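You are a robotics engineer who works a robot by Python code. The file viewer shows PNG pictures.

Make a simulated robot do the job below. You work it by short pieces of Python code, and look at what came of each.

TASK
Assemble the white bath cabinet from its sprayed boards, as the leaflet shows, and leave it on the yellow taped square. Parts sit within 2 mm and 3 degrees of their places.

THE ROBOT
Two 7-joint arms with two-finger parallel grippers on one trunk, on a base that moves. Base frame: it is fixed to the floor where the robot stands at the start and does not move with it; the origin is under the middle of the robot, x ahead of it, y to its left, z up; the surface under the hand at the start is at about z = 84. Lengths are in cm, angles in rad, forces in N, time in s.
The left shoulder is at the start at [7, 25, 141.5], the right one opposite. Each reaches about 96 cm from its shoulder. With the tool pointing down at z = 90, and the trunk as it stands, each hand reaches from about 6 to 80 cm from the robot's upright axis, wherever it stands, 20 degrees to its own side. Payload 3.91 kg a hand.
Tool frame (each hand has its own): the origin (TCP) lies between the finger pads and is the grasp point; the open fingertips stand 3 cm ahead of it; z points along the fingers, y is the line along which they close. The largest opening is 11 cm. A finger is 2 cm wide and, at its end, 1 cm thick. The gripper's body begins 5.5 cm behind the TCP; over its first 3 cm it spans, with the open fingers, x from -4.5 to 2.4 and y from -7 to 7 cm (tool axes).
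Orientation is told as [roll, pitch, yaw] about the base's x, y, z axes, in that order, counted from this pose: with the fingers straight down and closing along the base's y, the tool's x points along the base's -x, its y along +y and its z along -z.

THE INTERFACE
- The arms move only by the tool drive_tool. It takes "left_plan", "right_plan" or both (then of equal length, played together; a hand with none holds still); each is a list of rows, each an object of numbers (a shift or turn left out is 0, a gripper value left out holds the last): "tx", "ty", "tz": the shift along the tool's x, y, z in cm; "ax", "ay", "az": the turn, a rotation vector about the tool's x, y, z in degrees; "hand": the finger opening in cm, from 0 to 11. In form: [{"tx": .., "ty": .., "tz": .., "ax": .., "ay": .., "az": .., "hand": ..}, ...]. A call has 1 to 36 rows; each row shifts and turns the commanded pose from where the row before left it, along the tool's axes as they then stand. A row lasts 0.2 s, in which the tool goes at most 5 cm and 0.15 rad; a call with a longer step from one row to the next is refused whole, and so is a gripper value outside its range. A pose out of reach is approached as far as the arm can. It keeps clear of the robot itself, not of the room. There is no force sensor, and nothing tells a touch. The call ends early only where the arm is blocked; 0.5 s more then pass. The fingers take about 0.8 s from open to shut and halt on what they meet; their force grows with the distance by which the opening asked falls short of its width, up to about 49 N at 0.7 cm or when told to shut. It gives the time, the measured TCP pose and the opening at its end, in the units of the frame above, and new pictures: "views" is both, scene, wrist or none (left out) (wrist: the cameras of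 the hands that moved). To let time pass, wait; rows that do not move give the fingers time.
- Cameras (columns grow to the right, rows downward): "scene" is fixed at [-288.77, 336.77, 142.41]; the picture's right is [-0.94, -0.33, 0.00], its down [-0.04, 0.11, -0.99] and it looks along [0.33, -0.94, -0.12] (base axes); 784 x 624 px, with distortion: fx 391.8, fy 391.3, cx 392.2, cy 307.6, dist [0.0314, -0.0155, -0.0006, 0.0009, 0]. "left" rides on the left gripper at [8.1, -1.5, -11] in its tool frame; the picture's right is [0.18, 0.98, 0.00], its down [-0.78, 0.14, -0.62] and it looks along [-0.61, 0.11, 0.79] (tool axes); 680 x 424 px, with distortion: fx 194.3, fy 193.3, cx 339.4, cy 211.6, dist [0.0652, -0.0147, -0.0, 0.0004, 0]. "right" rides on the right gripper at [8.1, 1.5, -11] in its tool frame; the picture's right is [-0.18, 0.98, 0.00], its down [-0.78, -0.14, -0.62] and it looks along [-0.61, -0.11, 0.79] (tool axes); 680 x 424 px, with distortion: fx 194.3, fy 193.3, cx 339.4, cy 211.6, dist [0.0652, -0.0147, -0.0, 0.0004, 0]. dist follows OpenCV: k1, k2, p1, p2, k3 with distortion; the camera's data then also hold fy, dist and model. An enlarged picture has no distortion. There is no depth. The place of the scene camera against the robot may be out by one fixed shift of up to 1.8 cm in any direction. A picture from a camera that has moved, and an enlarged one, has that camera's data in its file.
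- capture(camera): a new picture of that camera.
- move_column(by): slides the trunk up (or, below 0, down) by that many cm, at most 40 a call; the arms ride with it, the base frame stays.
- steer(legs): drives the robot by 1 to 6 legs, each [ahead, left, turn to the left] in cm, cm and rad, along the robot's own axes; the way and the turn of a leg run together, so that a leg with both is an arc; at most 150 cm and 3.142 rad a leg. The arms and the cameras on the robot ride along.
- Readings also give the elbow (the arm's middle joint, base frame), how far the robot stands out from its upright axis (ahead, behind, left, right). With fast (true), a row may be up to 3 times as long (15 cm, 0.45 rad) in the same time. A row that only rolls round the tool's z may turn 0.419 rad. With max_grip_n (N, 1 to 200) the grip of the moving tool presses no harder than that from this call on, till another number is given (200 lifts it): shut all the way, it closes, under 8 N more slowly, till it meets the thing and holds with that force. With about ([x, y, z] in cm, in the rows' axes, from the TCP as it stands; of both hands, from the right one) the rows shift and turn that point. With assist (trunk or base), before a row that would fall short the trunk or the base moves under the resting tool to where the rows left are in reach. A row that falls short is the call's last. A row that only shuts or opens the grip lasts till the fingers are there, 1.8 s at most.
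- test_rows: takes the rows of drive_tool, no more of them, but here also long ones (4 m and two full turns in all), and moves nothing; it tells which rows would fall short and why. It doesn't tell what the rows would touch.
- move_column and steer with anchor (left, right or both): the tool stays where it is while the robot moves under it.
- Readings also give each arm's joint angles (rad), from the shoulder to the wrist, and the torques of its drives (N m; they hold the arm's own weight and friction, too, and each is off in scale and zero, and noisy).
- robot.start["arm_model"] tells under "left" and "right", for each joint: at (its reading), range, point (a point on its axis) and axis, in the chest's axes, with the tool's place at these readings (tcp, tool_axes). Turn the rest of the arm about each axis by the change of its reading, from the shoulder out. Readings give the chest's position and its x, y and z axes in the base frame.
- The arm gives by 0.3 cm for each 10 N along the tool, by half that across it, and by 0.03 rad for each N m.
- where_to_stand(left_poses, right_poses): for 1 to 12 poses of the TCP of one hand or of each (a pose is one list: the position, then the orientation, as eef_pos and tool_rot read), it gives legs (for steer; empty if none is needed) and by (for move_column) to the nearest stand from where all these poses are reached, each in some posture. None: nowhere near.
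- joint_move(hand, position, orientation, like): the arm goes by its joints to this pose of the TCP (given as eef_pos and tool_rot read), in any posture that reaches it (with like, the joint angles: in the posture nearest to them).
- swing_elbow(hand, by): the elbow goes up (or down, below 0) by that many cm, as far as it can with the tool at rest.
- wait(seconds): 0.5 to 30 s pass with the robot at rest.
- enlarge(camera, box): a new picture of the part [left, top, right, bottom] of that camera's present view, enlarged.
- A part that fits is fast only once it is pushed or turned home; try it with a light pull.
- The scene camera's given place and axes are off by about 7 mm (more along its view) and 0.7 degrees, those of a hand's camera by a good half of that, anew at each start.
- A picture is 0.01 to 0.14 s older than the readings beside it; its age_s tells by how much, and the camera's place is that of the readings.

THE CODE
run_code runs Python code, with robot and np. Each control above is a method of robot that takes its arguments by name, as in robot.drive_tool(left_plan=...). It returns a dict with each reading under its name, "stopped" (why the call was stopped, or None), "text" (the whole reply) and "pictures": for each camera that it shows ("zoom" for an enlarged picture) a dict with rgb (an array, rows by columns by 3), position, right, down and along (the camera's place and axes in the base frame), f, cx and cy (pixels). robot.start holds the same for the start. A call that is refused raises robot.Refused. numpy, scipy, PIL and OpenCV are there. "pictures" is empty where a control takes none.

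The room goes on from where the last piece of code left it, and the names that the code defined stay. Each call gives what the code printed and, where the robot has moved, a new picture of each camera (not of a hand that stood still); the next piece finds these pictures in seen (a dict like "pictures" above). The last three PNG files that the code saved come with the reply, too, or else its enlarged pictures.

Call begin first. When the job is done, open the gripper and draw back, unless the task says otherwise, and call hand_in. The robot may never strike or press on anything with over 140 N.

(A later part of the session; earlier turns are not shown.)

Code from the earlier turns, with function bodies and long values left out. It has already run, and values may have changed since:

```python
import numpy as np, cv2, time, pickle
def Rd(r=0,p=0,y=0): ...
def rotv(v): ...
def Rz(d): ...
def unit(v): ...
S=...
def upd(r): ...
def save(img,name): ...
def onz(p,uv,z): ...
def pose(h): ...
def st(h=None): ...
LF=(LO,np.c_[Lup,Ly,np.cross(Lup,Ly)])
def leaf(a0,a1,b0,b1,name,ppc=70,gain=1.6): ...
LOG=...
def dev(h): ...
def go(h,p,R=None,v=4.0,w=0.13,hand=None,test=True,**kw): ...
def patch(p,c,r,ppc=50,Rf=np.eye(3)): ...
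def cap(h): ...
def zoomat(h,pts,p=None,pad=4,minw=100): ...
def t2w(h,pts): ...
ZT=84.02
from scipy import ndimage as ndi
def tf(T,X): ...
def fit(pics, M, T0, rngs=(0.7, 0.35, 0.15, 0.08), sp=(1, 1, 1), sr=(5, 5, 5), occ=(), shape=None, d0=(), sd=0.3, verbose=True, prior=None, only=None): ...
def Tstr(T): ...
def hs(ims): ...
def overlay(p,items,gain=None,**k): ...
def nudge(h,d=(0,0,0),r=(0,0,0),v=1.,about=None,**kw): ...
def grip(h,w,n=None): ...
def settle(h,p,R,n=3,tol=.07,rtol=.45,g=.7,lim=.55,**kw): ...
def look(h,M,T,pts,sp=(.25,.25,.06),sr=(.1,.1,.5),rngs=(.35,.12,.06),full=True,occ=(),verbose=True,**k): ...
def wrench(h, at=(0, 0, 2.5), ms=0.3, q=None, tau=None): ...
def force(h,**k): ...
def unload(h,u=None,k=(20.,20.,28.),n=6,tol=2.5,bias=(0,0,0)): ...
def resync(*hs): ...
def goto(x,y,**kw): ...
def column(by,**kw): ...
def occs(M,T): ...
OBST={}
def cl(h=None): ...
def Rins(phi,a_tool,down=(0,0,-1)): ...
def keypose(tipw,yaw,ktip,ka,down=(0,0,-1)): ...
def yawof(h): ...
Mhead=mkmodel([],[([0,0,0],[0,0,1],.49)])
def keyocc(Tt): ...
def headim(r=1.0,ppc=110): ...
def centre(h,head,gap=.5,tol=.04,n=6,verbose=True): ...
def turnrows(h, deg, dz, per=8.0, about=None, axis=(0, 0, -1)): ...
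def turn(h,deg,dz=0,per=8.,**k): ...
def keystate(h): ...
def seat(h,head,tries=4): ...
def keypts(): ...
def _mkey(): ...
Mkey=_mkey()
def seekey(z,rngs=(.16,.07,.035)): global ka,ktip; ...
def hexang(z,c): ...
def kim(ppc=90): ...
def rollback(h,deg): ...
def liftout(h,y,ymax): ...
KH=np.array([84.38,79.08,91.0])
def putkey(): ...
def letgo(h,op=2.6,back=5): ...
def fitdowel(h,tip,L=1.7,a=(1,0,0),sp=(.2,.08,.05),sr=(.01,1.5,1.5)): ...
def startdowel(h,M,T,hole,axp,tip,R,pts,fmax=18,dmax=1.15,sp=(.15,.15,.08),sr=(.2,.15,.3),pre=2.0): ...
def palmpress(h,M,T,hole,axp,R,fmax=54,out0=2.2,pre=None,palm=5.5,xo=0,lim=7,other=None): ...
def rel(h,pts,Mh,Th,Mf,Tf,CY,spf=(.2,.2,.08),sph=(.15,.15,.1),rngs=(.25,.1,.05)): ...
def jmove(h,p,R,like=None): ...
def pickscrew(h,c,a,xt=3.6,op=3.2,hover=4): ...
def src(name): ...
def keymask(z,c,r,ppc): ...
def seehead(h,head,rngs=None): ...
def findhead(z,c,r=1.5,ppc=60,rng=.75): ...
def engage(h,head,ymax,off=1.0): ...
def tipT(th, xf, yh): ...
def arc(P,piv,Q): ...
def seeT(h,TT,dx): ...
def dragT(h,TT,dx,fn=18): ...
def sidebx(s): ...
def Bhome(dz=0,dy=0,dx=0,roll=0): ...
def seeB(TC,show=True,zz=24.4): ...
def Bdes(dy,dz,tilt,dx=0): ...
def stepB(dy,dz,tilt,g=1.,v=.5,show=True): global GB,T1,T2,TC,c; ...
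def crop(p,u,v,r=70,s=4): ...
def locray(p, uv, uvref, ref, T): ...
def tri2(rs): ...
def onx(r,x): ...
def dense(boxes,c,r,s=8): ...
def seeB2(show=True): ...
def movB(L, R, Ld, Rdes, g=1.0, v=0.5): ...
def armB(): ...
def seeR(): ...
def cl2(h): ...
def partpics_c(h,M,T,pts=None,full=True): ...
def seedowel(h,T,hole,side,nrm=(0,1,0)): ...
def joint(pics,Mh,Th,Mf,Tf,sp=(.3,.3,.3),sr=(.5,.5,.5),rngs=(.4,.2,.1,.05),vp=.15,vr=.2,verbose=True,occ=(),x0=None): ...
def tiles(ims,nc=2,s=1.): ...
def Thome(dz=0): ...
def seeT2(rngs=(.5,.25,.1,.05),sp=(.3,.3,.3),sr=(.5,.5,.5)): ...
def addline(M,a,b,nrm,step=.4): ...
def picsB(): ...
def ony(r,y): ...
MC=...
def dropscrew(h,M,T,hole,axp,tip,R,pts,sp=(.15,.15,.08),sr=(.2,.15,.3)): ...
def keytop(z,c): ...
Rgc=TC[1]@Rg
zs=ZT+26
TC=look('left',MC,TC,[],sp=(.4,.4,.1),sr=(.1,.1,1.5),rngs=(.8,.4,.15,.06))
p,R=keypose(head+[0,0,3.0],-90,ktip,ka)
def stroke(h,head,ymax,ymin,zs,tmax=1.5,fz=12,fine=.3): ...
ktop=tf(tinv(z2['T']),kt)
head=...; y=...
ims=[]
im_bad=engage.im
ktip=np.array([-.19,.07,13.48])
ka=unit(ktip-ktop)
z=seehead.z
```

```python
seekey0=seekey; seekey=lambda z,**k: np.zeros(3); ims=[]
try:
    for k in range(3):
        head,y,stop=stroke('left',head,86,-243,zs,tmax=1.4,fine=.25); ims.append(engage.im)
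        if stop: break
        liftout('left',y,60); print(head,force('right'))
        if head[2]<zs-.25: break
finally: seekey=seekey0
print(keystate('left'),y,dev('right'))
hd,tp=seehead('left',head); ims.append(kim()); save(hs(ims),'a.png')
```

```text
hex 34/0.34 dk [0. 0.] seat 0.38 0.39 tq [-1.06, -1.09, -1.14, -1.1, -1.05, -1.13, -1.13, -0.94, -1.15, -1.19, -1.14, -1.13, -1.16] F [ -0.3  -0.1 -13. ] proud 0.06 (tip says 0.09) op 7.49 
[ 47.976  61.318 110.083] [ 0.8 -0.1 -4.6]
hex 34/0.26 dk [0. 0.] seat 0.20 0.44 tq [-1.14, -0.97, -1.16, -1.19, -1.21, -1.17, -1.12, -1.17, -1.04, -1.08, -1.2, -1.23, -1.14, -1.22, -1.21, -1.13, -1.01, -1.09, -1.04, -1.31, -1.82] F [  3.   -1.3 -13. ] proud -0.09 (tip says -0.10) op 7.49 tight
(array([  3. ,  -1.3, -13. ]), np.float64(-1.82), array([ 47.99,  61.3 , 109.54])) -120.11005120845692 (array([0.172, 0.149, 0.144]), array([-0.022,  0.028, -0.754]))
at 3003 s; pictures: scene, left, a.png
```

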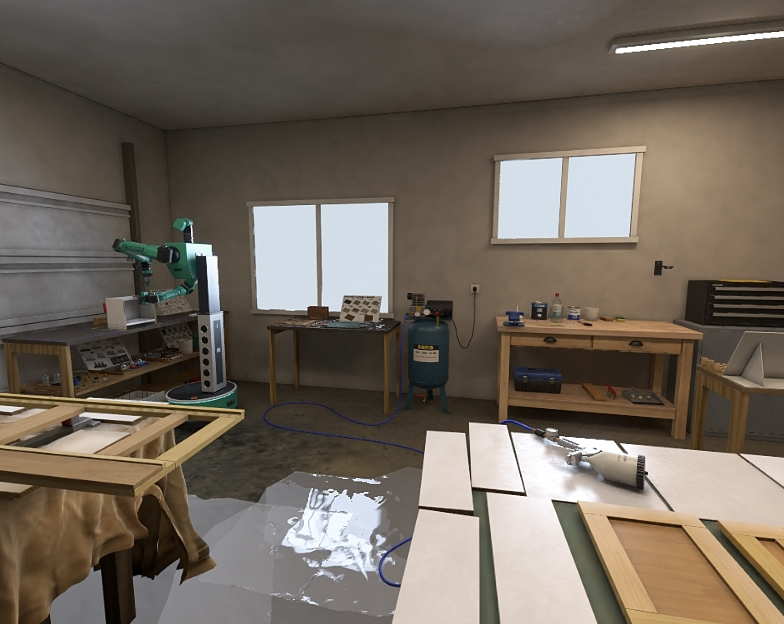

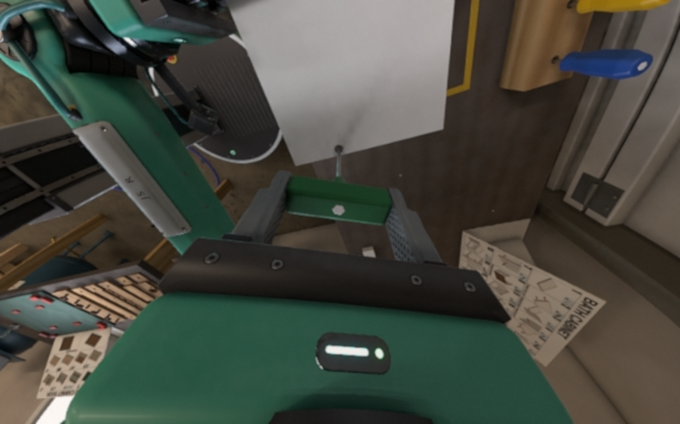

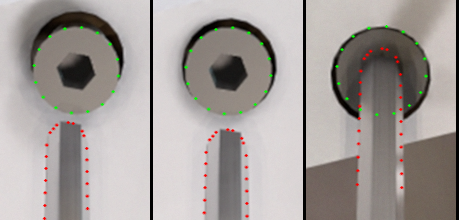

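```python
for i in range(8):
    turn('left',-2); y+=2; F,tq,tp=keystate('left'); print('back',tq)
    if tq>-.3: break
nudge('left',[0,0,2.5],v=.7); print(force('left'),force('right')); zR=zoomat('left',[head],minw=60)
nudge('left',[0,0,4],v=2); resync('left'); go('left',[46,96,134],Rd(0,0,-90),v=4)
unload('right',n=3); letgo('right',op=3.4,back=10); OBST['cab']=occs(MC,TC)
go('right',[35,55,114],Rgc,v=3); go('right',[34,40,124],Rd(0,0,60),v=3); go('right',[36,36,130],Rd(0,0,0),v=3); cl()
goto(5,62); column(-14); cl()
go('left',[80,84,120],Rd(0,0,-90),v=3); p,R=keypose(KH+[0,0,2.5],-90,ktip,ka); go('left',p+[0,1,6],R,v=3); r=upd(robot.swing_elbow(hand='left',by=4)); resync('left'); print(settle('left',p,R,v=2)); cl2('left')
z=zoomat('left',[KH],minw=60); save(tiles([zR['rgb'],overlay(z,[np.array([KH,t2w('left',ktip)])])]),'a.png')
```

```text
back -0.92
back -0.01
[ 1.5 -0.1 -0.3] [ 0.1  0.2 -3.4]
 clear left {'bench': 55.7, 'wall': 46.6, 'tools': 51.0, 'cab': 29.7} arms 37.0
 clear right {'bench': 51.7, 'wall': 39.6, 'tools': 56.1, 'cab': 32.1} arms 37.0
base [ 5.28  62.015 -0.003] None
chest z 134.03 the arm was blocked; the commanded pose is now the measured one
Traceback (most recent call last):
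  File "code209", line 8, in <module>
    goto(5,62); column(-14); cl()
                ~~~~~~^^^^^
Stop: the arm was blocked; the commanded pose is now the measured one
at 3026 s; pictures: scene, right, left, 4308_zoom.png
```

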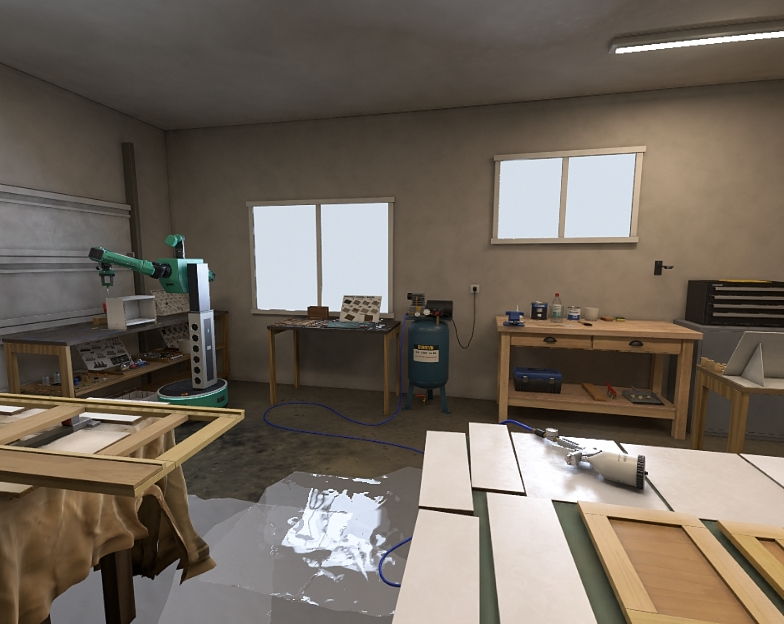

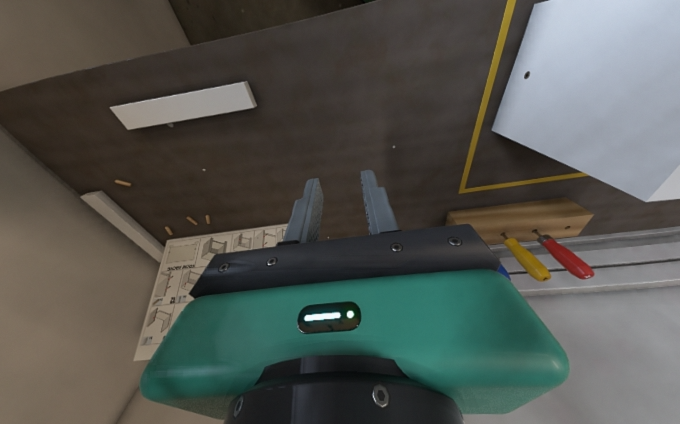

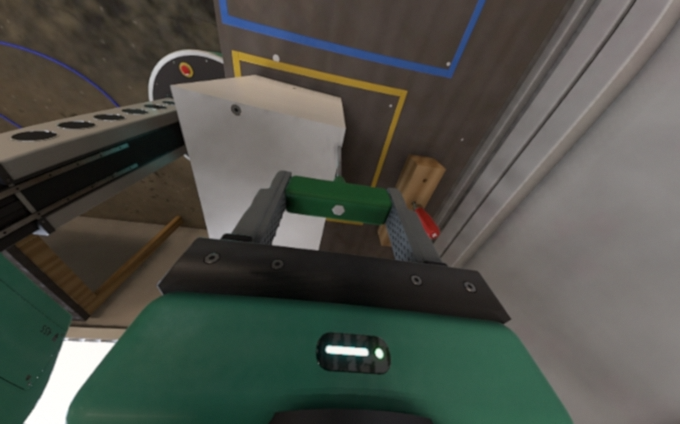

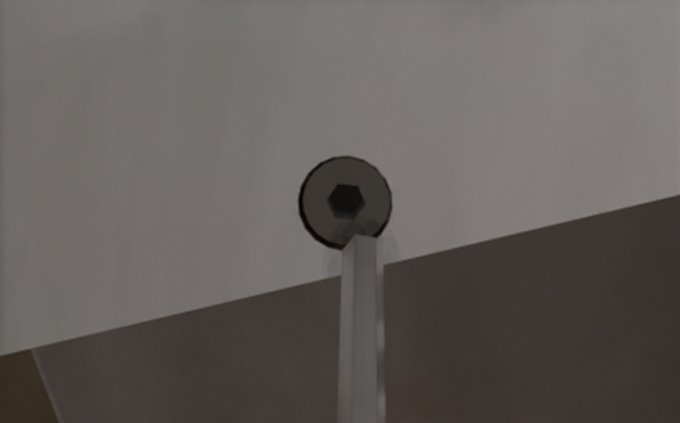

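```python
st(); print('F',wrench('left',at=ktip),t2w('left',ktip),S['left_opening']); print([ (round(l['t'],1),l['meas'][0].round(2),l['op']) for l in LOG if l['h']=='left'][-3:])
z0=zoomat('left',[t2w('left',ktip)],minw=80)
nudge('left',[0,0,5],v=1); print(force('left'))
z=zoomat('left',[t2w('left',ktip)],minw=60); z2=zoomat('left',[t2w('left',ktop)],minw=100)
zc=zoomat('left',[tf(TC,np.array([17,14,26.]))],minw=90)
T1=look('left',MC,TC,[],sp=(.4,.4,.1),sr=(.1,.1,1.5),rngs=(.8,.4,.15,.06)); print(Tstr(T1),Tstr(TC))
save(tiles([z0['rgb'],overlay(z,[tf(z['T'],tf((ktip,rotv(np.cross([0,0,1.],ka))),Mkey['P'][::2]))]),overlay(z2,[np.array([t2w('left',ktop)])]),zc['rgb']]),'a.png')
```

```text
left pos [ 60.45  89.72 123.32] rpy [  1.   1. -90.] open 7.49 q [ 2.11  0.9  -2.03  1.91  1.84 -1.44 -0.65] elb [ 36. 117. 147.]
right pos [ 50.57  29.92 116.01] rpy [0.1 0.3 0.1] open 3.38 q [ 1.03  1.14 -0.91  2.21  1.5  -1.83  0.98] elb [ 28.   1. 126.]
chest [  6.   62.1 134. ] head -0.2 t 3026.4 stopped the arm was blocked; the commanded pose is now the measured one
F (array([ 0.184,  1.353, -9.973]), array([-0.376,  0.381,  0.009])) [ 60.729  89.714 109.841] 7.49
[(3009.3, array([ 45.75,  95.8 , 133.95]), 7.49), (3024.1, array([ 60.22,  89.66, 133.9 ]), 7.49), (3026.4, array([ 60.45,  89.72, 123.32]), 7.49)]
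[ 1.3  1.3 -0.8]
fit shift [ 0.05 -0.06  0.04] rot [-0.06  0.01  0.24] sd [0.019 0.012 0.033] [0.05 0.07 0.08] n 376 med 0.011 inl 0.95 
[42.51 76.62 84.08] [-0.14  0.04 -2.14] [42.47 76.73 84.05] [-0.08  0.03 -2.37]
at 3029 s; pictures: scene, left, a.png
```

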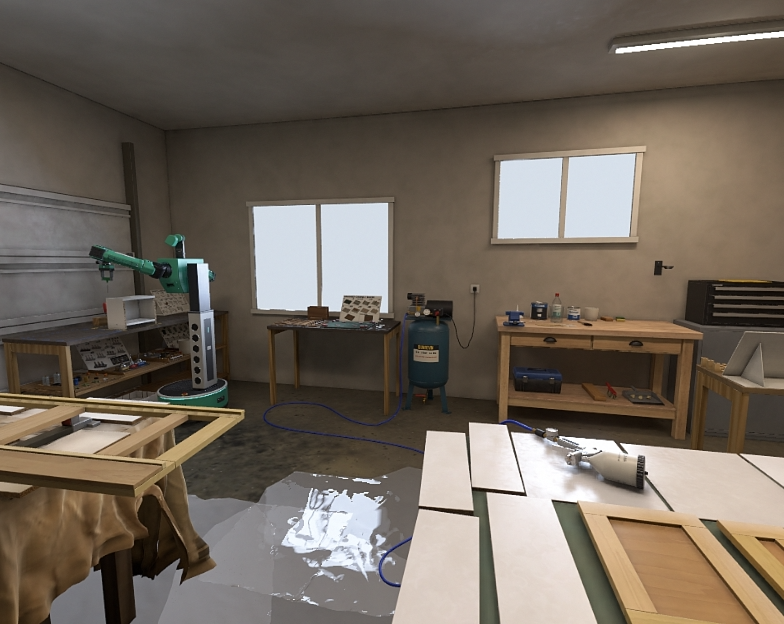

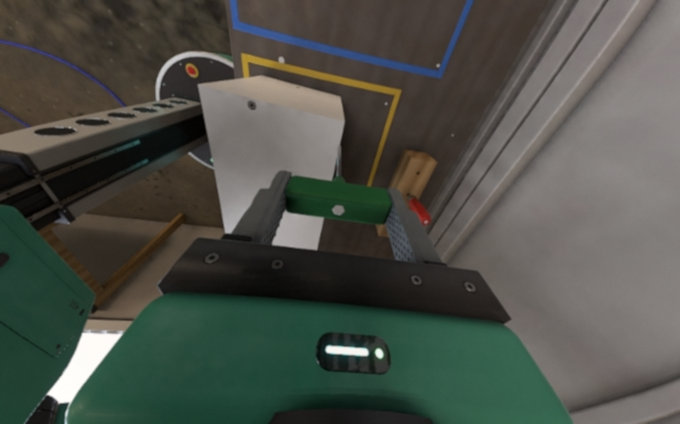

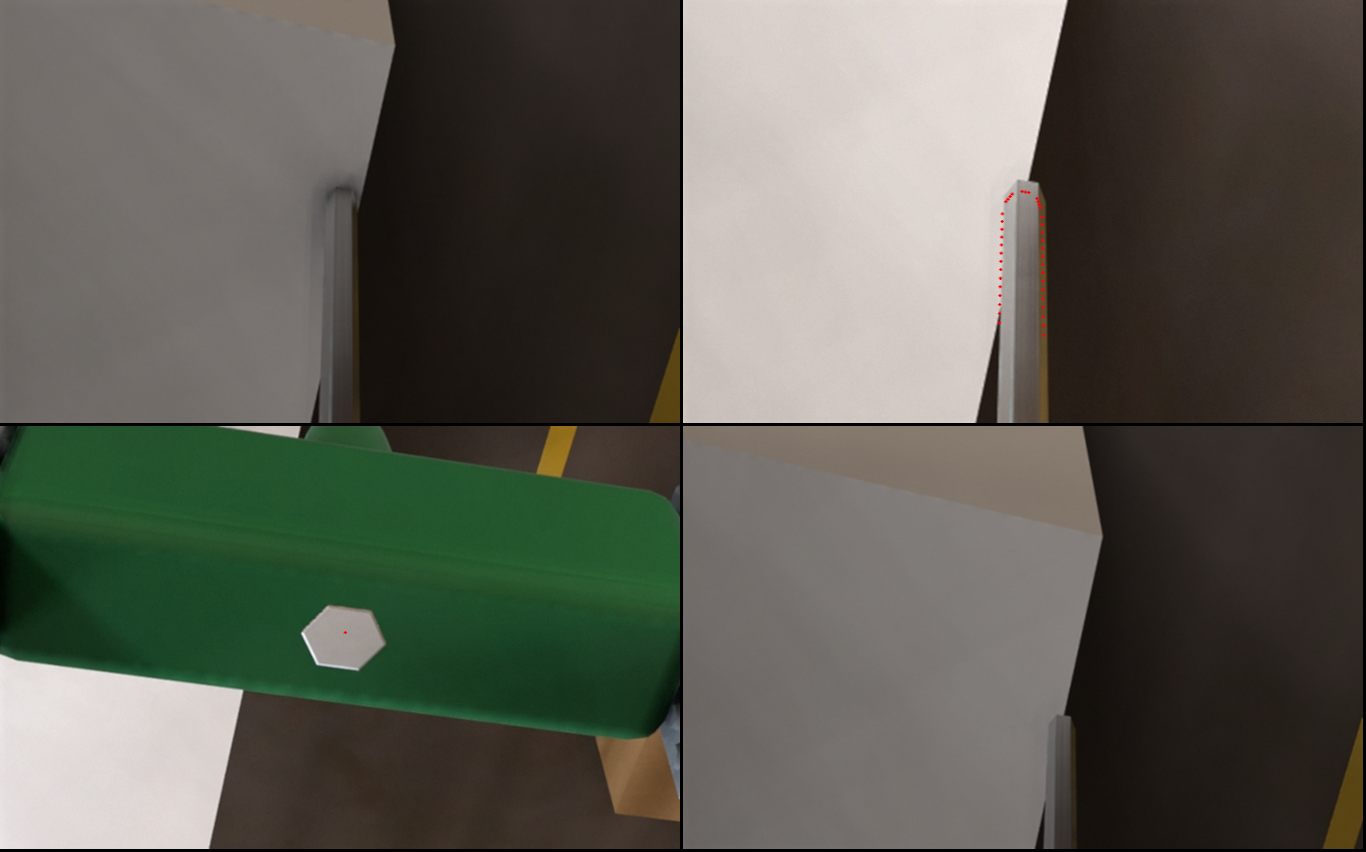

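```python
print(seekey(z),ktip); TC=(np.array([*T1[0][:2],ZT]),Rz(-2.2)); OBST['cab']=occs(MC,TC)
go('left',[76,88,128],Rd(0,0,-90),v=3); p,R=keypose(KH+[0,0,2.5],-90,ktip,ka); go('left',p+[0,2,14],R,v=3); go('left',p+[0,.5,4],R,v=2); r=upd(robot.swing_elbow(hand='left',by=4)); resync('left'); print(settle('left',p,R,v=2)); cl2('left')
z=zoomat('left',[KH],minw=60); save(overlay(z,[np.array([KH,t2w('left',ktip)])]),'a.png')
```

```text
[0.127 0.007 0.   ] [-0.105  0.048 13.48 ]
(array([ 0.007, -0.067, -0.02 ]), array([-0.195, -0.096, -0.103]))
 arm {'bench': 37.3, 'wall': 10.0, 'tools': 17.8, 'cab': 18.3} hand {'bench': 28.8, 'wall': 7.9, 'tools': 8.9, 'cab': 16.7}
at 3036 s; pictures: scene, left, a.png
```

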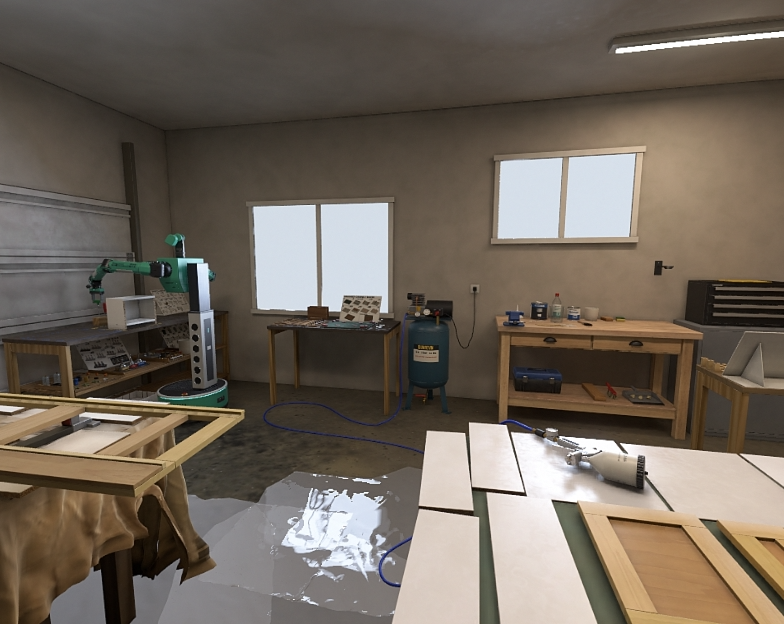

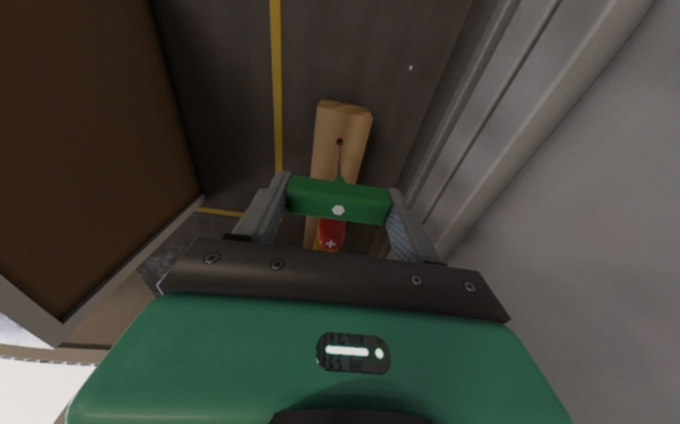

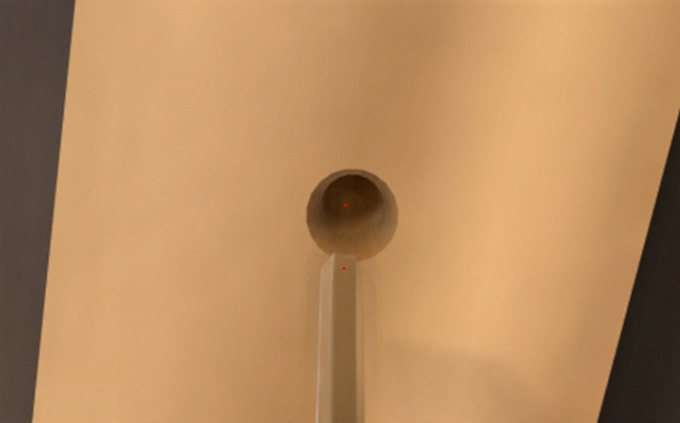

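```python
KH2=onz(z,[[352,215]],91.); print(KH2)
tp=t2w('left',ktip); nudge('left',np.r_[(KH2-tp)[:2],0]); F0=force('left',at=ktip)
for dz in[2.2,.6,.6,.6,.6,1,1.2,1,.4,.2,.2,.2,.2,.2]:
    nudge('left',[0,0,-dz],v=.6); F=force('left',at=ktip)-F0; tz=t2w('left',ktip)[2]; print(round(tz,2),F)
    if F[2]<-5: break
if tz<85:
    nudge('left',[0,0,.2]); grip('left',9); nudge('left',[0,0,8],v=2)
z=zoomat('left',[[84.57,79.03,97.6]],minw=160); save(z['rgb'],'a.png')
```

```text
[84.48  78.977 91.   ]
91.28 [0.2 0.4 0.5]
90.67 [ 0.1 -0.2  0.1]
90.15 [0.2 0.1 0.1]
90.15 [  1.   -0.3 -11.2]
at 3041 s; pictures: scene, left, a.png
```

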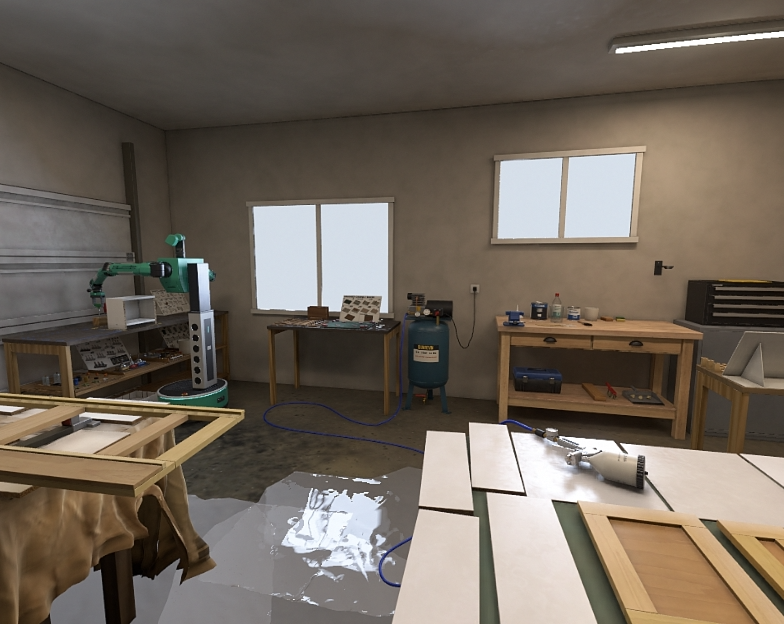

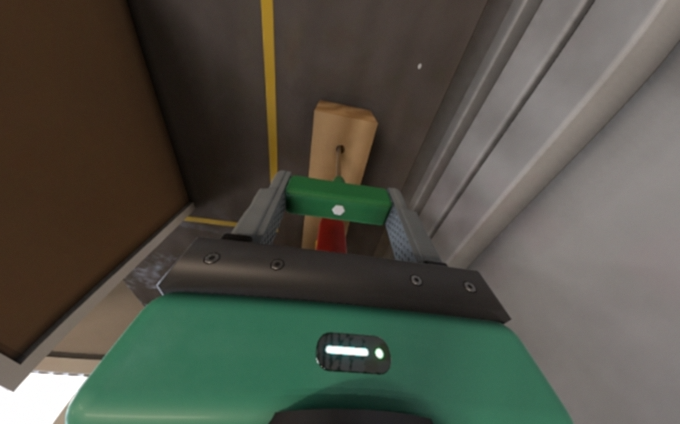

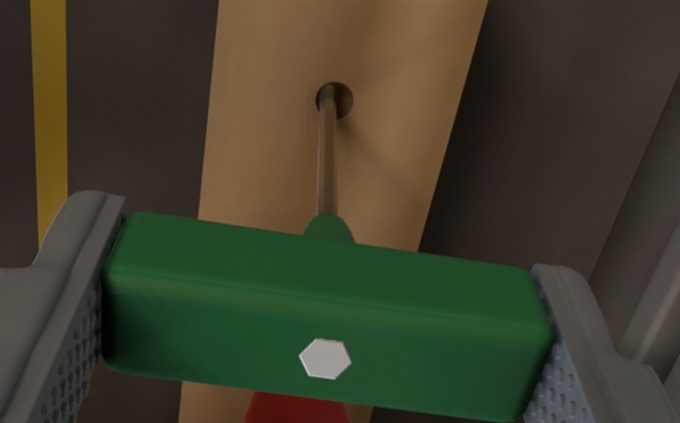

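```python
nudge('left',[0,0,.8],v=.5); z=zoomat('left',[KH],minw=50); tp=t2w('left',ktip)
pa=patch(z,np.array([*KH2[:2],91.]),1.2,60); f=pa.astype(float).mean(2); bg=np.median(f[:10]); m=ndi.binary_fill_holes(ndi.binary_closing(f<bg*.8,iterations=4)); 
save(hs([overlay(z,[np.array([KH2,tp,[tp[0],tp[1],91]])]),pa]),'a.png'); print(tp)
```

```text
[84.348 79.083 90.38 ]
at 3042 s; pictures: scene, a.png
```

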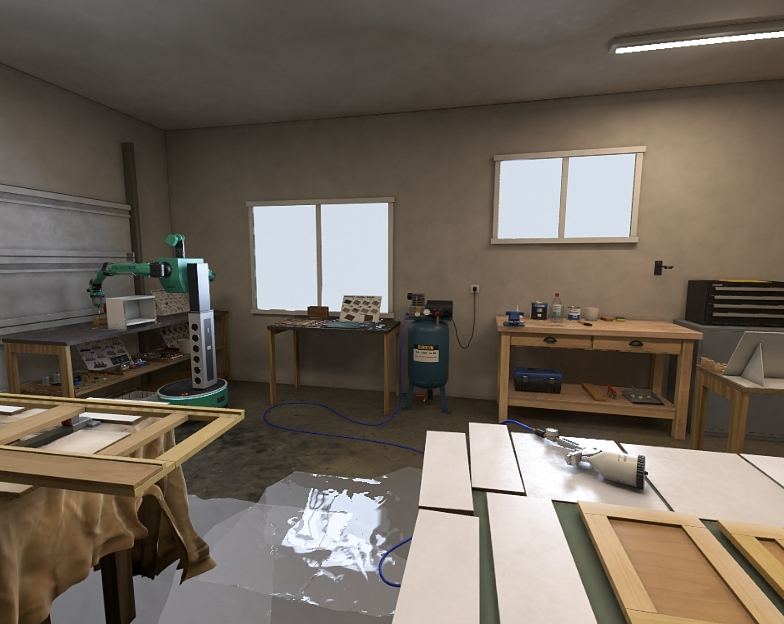

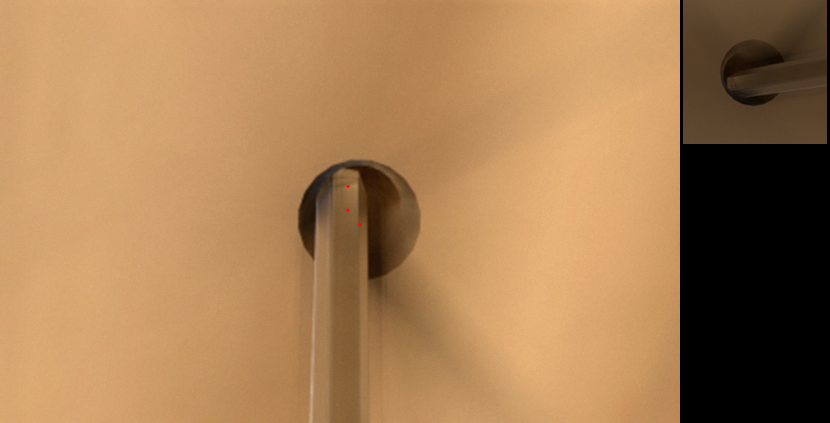

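```python
import time
st()
def ktipW(h='left'):
    p,R=pose(h); return p+R@np.array(ktip)
print(ktip, ktipW().round(2), force('left',at=tuple(ktip)))
nudge('left',(0,0,0.3))
nudge('left',(0.15,-0.08,0))
print(ktipW().round(2), force('left',at=tuple(ktip)))
for i in range(5):
    nudge('left',(0,0,-0.3))
    F=force('left',at=tuple(ktip))
    print(ktipW().round(2), F)
    if abs(F[2])>14: break
z=zoomat('left',[ktipW()+[0,0,3],ktipW()+[0,0,-1],ktipW()+[2,2,0],ktipW()+[-2,-2,0]])
```

```text
left pos [ 84.35  79.15 103.86] rpy [ -0.2   0.2 -89.9] open 7.49 q [ 1.61  0.22 -2.13  0.8   2.01 -1.22 -1.08] elb [ 52.  94. 135.]
right pos [ 50.17  29.93 116.11] rpy [0.1 0.2 0.1] open 3.38 q [ 1.03  1.15 -0.91  2.22  1.49 -1.82  0.98] elb [ 28.   1. 126.]
chest [  6.1  62.  134.4] head -0.2 t 3041.6 stopped None
[-0.105  0.048 13.48 ] [84.35 79.08 90.38] [0.2 0.6 1.1]
[84.44 79.03 90.61] [0.4 0.3 1.5]
[84.4  78.97 90.29] [0.2 0.3 0.9]
[84.47 79.08 89.95] [0.1 0.3 1.1]
[84.63 78.88 89.75] [0.1 0.4 0.6]
[84.5  78.87 89.46] [0.6 0.7 1.3]
[84.55 78.97 89.02] [0.  0.2 1.5]
at 3045 s; pictures: scene, left, 4363_zoom.png
```

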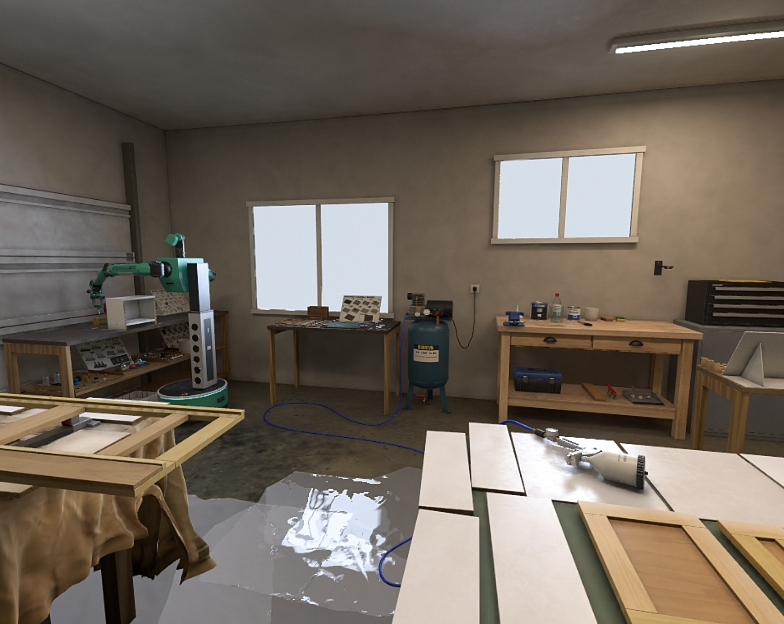

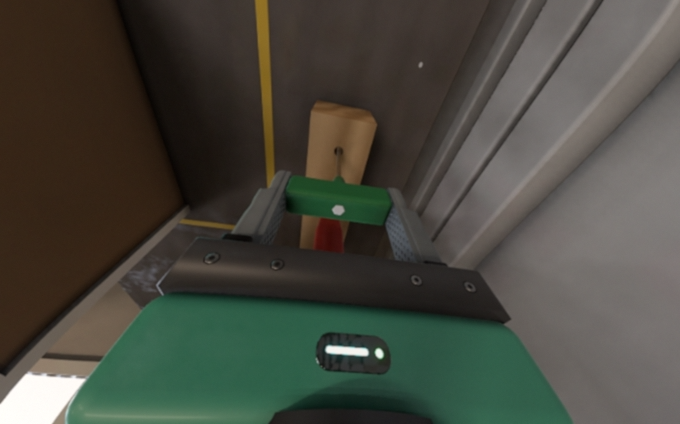

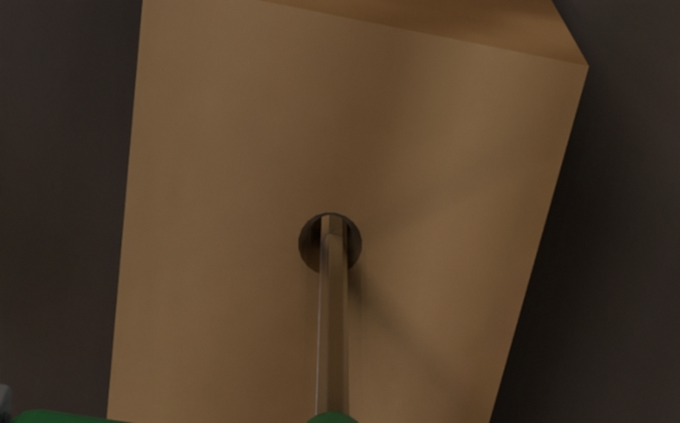

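```python
for i in range(14):
    z=ktipW()[2]
    stp=0.7 if z>86 else 0.25
    nudge('left',(0,0,-stp))
    F=force('left',at=tuple(ktip))
    print(ktipW().round(2), F)
    if abs(F[2])>7 or ktipW()[2]<84.3: break
```

```text
[84.47 78.86 88.42] [0.4 0.4 1. ]
[84.46 78.83 87.67] [0.4 0.9 2.1]
[84.48 79.08 87.04] [-0.2  0.2  1.3]
[84.53 78.92 86.2 ] [0.2 0.8 1. ]
[84.44 78.81 85.58] [0.6 0.8 0.7]
[84.51 78.83 85.25] [0.1 0.2 1.3]
[84.52 78.84 85.08] [0.2 0.2 1.7]
[84.42 78.82 84.74] [0.3 0.2 1. ]
[84.44 78.86 84.71] [0.6 0.3 1.1]
[84.41 78.89 84.47] [ 0.7  0.5 -1.7]
[84.43 78.88 84.47] [ 1.4  1.4 -6.4]
[84.42 78.88 84.47] [  2.    0.6 -12. ]
at 3052 s; pictures: scene, left
```

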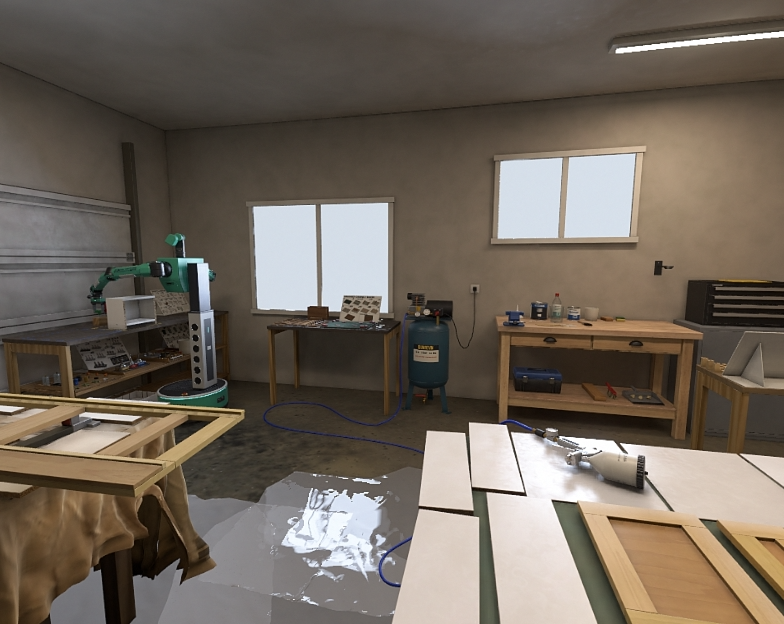

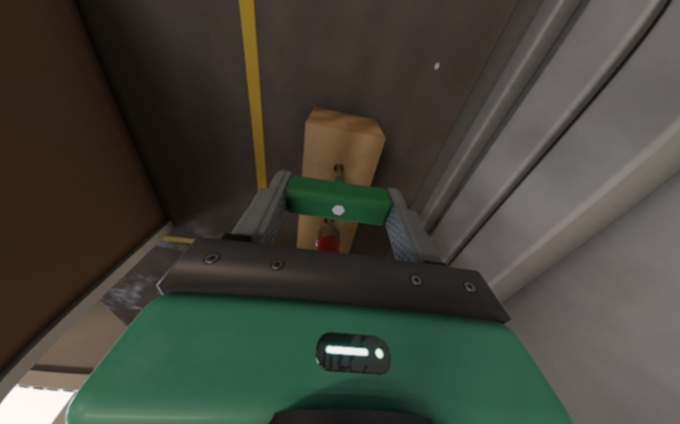

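```python
nudge('left',(0,0,0.65))
print(ktipW().round(2), force('left',at=tuple(ktip)))
grip('left',9.2)
print(force('left'))
nudge('left',(0,0,4),v=1.5)
a=cap('left')
nudge('left',(0,0,8),v=2)
st('left')
save(a['rgb'],'a.png') if False else None
```

```text
[84.42 78.88 84.47] [ 0.7  1.1 -1.9]
[0.3 0.3 0.5]
left pos [ 84.36  79.01 109.99] rpy [ -0.    0.2 -90. ] open 9.18 q [ 1.72  0.23 -2.15  0.85  2.06 -1.27 -1.07] elb [ 51.  95. 139.]
chest [  6.   62.  134.6] head -0.2 t 3056.4 stopped None
at 3056 s; pictures: scene, left
```

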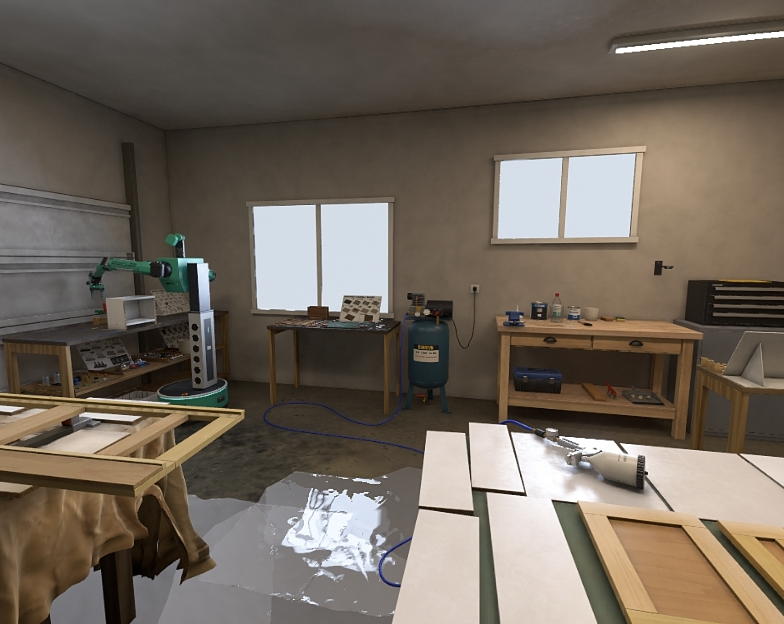

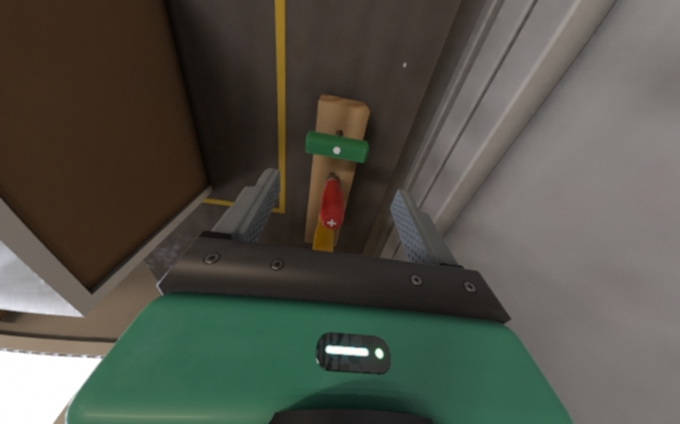

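```python
nudge('left',(0,0,12),v=3)
import os,glob
fs=sorted(glob.glob('*'))
print(len(fs)); print([f for f in fs if not f[0].isdigit()])
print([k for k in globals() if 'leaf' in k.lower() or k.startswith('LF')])
```

```text
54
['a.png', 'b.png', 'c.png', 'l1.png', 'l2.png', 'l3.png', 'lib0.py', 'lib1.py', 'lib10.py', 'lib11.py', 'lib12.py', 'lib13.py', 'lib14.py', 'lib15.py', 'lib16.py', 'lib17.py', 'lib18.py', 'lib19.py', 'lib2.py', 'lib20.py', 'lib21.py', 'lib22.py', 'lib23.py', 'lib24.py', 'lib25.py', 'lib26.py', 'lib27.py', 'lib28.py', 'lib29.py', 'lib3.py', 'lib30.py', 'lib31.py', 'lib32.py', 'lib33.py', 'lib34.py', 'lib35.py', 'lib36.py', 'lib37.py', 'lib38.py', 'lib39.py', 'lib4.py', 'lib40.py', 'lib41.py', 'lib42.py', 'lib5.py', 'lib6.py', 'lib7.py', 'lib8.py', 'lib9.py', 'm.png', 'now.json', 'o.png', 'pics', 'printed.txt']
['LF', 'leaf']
at 3058 s; pictures: scene, left
```

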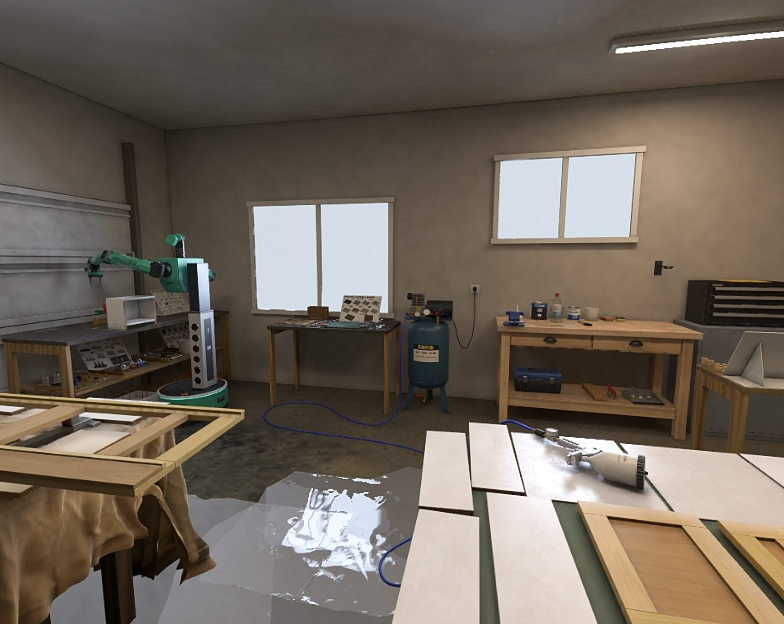

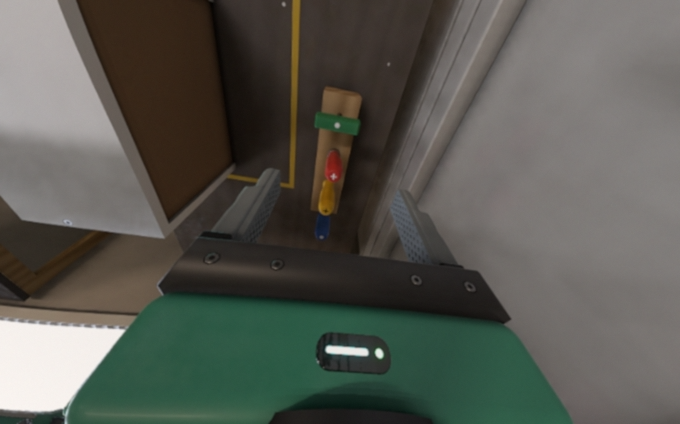

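```python
import inspect,re
print(type(LF),type(leaf))
try: print(np.shape(leaf), np.shape(LF))
except Exception as e: print(e)
from PIL import Image
for f in ['l1.png','l2.png','l3.png','m.png','o.png']:
    print(f,Image.open(f).size)
print(os.listdir('pics')[:5],len(os.listdir('pics')))
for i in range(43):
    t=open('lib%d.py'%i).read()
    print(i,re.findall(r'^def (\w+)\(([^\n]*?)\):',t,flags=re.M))
```

```text
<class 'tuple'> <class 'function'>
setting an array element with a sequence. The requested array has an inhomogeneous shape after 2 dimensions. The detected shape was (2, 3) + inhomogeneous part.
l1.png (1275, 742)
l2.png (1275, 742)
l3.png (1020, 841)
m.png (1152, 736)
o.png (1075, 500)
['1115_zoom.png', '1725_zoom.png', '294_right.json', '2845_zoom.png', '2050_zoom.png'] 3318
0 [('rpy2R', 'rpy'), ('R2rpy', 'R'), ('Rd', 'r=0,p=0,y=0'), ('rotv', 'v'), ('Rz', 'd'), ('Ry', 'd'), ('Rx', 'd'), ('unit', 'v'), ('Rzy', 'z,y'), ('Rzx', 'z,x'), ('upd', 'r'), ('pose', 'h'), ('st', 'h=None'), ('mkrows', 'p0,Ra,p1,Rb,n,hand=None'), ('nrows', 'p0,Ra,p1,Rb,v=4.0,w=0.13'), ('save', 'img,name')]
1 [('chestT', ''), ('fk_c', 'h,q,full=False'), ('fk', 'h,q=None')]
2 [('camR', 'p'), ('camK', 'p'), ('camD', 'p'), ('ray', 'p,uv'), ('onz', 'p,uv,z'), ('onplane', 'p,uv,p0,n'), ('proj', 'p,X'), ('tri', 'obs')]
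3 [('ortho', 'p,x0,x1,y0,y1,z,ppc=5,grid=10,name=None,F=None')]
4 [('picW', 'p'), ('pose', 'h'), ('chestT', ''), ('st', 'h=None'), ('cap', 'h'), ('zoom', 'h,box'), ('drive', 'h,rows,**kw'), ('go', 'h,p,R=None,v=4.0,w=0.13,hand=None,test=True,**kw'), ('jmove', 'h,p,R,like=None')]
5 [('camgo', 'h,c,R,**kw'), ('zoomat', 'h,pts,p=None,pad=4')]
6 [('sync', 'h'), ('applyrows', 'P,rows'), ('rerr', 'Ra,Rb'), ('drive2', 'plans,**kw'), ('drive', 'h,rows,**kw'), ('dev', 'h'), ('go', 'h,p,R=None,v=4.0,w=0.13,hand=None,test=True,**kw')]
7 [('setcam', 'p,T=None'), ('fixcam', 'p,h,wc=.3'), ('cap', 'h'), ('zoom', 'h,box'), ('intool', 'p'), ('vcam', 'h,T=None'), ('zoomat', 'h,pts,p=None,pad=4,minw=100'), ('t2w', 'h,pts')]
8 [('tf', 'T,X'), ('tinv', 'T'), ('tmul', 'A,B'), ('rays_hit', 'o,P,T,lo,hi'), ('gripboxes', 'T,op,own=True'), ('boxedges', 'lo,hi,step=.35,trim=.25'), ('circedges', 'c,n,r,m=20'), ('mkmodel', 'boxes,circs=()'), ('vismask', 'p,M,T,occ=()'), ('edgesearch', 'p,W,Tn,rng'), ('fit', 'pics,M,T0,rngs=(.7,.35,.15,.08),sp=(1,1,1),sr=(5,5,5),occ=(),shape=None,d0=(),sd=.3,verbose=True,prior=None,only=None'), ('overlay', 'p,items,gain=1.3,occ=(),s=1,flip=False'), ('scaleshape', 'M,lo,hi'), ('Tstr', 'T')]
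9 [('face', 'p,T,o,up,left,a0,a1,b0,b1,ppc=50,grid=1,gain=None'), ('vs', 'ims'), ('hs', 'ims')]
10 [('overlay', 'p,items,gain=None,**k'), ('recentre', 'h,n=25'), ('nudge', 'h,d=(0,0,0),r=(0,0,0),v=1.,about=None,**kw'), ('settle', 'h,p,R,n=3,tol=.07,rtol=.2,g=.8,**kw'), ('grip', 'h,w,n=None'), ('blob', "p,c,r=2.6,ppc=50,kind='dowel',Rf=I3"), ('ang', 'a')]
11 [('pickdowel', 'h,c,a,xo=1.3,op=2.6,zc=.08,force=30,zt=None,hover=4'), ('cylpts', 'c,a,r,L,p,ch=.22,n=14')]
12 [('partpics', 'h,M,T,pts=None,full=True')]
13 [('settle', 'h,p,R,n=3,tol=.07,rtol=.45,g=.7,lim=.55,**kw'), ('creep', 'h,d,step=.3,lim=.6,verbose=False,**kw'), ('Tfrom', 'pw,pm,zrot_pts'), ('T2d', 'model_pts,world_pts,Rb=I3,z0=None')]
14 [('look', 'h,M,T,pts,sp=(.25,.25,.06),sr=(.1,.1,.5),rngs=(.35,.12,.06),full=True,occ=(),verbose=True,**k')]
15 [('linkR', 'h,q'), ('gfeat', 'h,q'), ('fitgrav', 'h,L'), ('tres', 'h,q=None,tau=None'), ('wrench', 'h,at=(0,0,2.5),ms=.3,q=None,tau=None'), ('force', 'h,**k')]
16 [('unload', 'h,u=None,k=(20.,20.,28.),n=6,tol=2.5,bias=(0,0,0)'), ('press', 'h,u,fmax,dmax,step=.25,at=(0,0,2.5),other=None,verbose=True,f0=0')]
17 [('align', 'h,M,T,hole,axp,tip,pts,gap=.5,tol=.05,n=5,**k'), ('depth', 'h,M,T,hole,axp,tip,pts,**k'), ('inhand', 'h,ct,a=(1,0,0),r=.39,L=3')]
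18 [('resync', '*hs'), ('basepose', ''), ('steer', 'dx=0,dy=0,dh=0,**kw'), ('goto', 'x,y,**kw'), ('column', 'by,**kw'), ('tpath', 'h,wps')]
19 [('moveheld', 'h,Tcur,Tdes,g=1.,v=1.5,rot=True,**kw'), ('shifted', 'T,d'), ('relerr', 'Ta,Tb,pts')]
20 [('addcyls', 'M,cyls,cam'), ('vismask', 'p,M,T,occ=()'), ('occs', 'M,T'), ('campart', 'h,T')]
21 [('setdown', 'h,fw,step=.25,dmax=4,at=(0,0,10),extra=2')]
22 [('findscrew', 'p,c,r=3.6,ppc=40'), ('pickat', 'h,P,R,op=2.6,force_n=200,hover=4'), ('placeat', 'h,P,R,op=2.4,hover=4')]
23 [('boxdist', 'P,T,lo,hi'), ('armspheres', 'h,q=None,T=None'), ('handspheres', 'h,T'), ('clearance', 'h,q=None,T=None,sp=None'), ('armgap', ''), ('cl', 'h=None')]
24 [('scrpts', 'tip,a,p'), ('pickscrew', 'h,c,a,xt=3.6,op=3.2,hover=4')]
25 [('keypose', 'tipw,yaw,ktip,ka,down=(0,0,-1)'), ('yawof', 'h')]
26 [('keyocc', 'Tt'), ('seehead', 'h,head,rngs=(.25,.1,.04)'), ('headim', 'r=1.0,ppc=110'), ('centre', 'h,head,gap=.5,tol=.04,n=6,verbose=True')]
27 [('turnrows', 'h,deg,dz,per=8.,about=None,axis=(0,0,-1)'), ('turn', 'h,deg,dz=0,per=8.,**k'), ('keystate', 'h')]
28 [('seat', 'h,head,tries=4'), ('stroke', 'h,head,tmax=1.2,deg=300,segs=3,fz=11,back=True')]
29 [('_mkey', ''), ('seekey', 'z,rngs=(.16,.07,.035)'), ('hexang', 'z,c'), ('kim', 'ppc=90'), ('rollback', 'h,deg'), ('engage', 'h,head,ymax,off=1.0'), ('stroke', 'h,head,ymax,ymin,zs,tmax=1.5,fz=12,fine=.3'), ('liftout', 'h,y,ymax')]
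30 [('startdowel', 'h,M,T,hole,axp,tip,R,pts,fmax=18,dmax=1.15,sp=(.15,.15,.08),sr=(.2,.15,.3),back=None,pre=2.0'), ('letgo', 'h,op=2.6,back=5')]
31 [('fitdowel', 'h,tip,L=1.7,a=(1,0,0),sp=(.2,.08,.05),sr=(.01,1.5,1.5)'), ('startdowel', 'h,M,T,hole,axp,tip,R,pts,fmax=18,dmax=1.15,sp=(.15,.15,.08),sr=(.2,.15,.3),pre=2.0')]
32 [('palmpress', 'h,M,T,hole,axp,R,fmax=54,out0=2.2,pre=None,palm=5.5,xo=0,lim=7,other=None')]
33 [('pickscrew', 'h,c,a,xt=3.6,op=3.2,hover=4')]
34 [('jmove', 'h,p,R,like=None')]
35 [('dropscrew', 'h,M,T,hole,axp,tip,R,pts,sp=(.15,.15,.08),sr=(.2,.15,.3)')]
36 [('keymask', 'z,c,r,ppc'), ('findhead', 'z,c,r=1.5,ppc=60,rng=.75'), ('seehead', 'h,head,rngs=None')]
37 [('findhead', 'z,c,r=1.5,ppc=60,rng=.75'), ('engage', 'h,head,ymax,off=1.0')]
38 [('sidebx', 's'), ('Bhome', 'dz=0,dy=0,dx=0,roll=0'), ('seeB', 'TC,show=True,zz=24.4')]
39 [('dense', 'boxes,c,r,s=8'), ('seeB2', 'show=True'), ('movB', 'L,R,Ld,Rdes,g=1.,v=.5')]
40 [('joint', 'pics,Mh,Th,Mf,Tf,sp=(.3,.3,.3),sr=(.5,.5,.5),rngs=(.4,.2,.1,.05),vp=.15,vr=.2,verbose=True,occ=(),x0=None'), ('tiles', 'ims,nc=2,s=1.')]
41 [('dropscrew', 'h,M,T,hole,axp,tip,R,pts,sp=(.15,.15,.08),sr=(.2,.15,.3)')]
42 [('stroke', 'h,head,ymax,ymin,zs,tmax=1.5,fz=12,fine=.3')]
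at 3058 s; pictures: none, as the robot has not moved
```

View l3.png

```text
The path l3.png is not an absolute path, it should start with `/`. Maybe you meant /l3.png?
```

```python
print(os.getcwd())
for f in ['l1.png','l2.png','l3.png']:
    im=Image.open(f); im.save(f)
print(LF)
```

```text
/workdir/runs/start0
(array([ 77.3, -27.4,  84.2]), array([[ 0.515,  0.   , -0.857],
       [ 0.   ,  1.   ,  0.   ],
       [ 0.857,  0.   ,  0.515]]))
at 3058 s; pictures: l1.png, l2.png, l3.png
```

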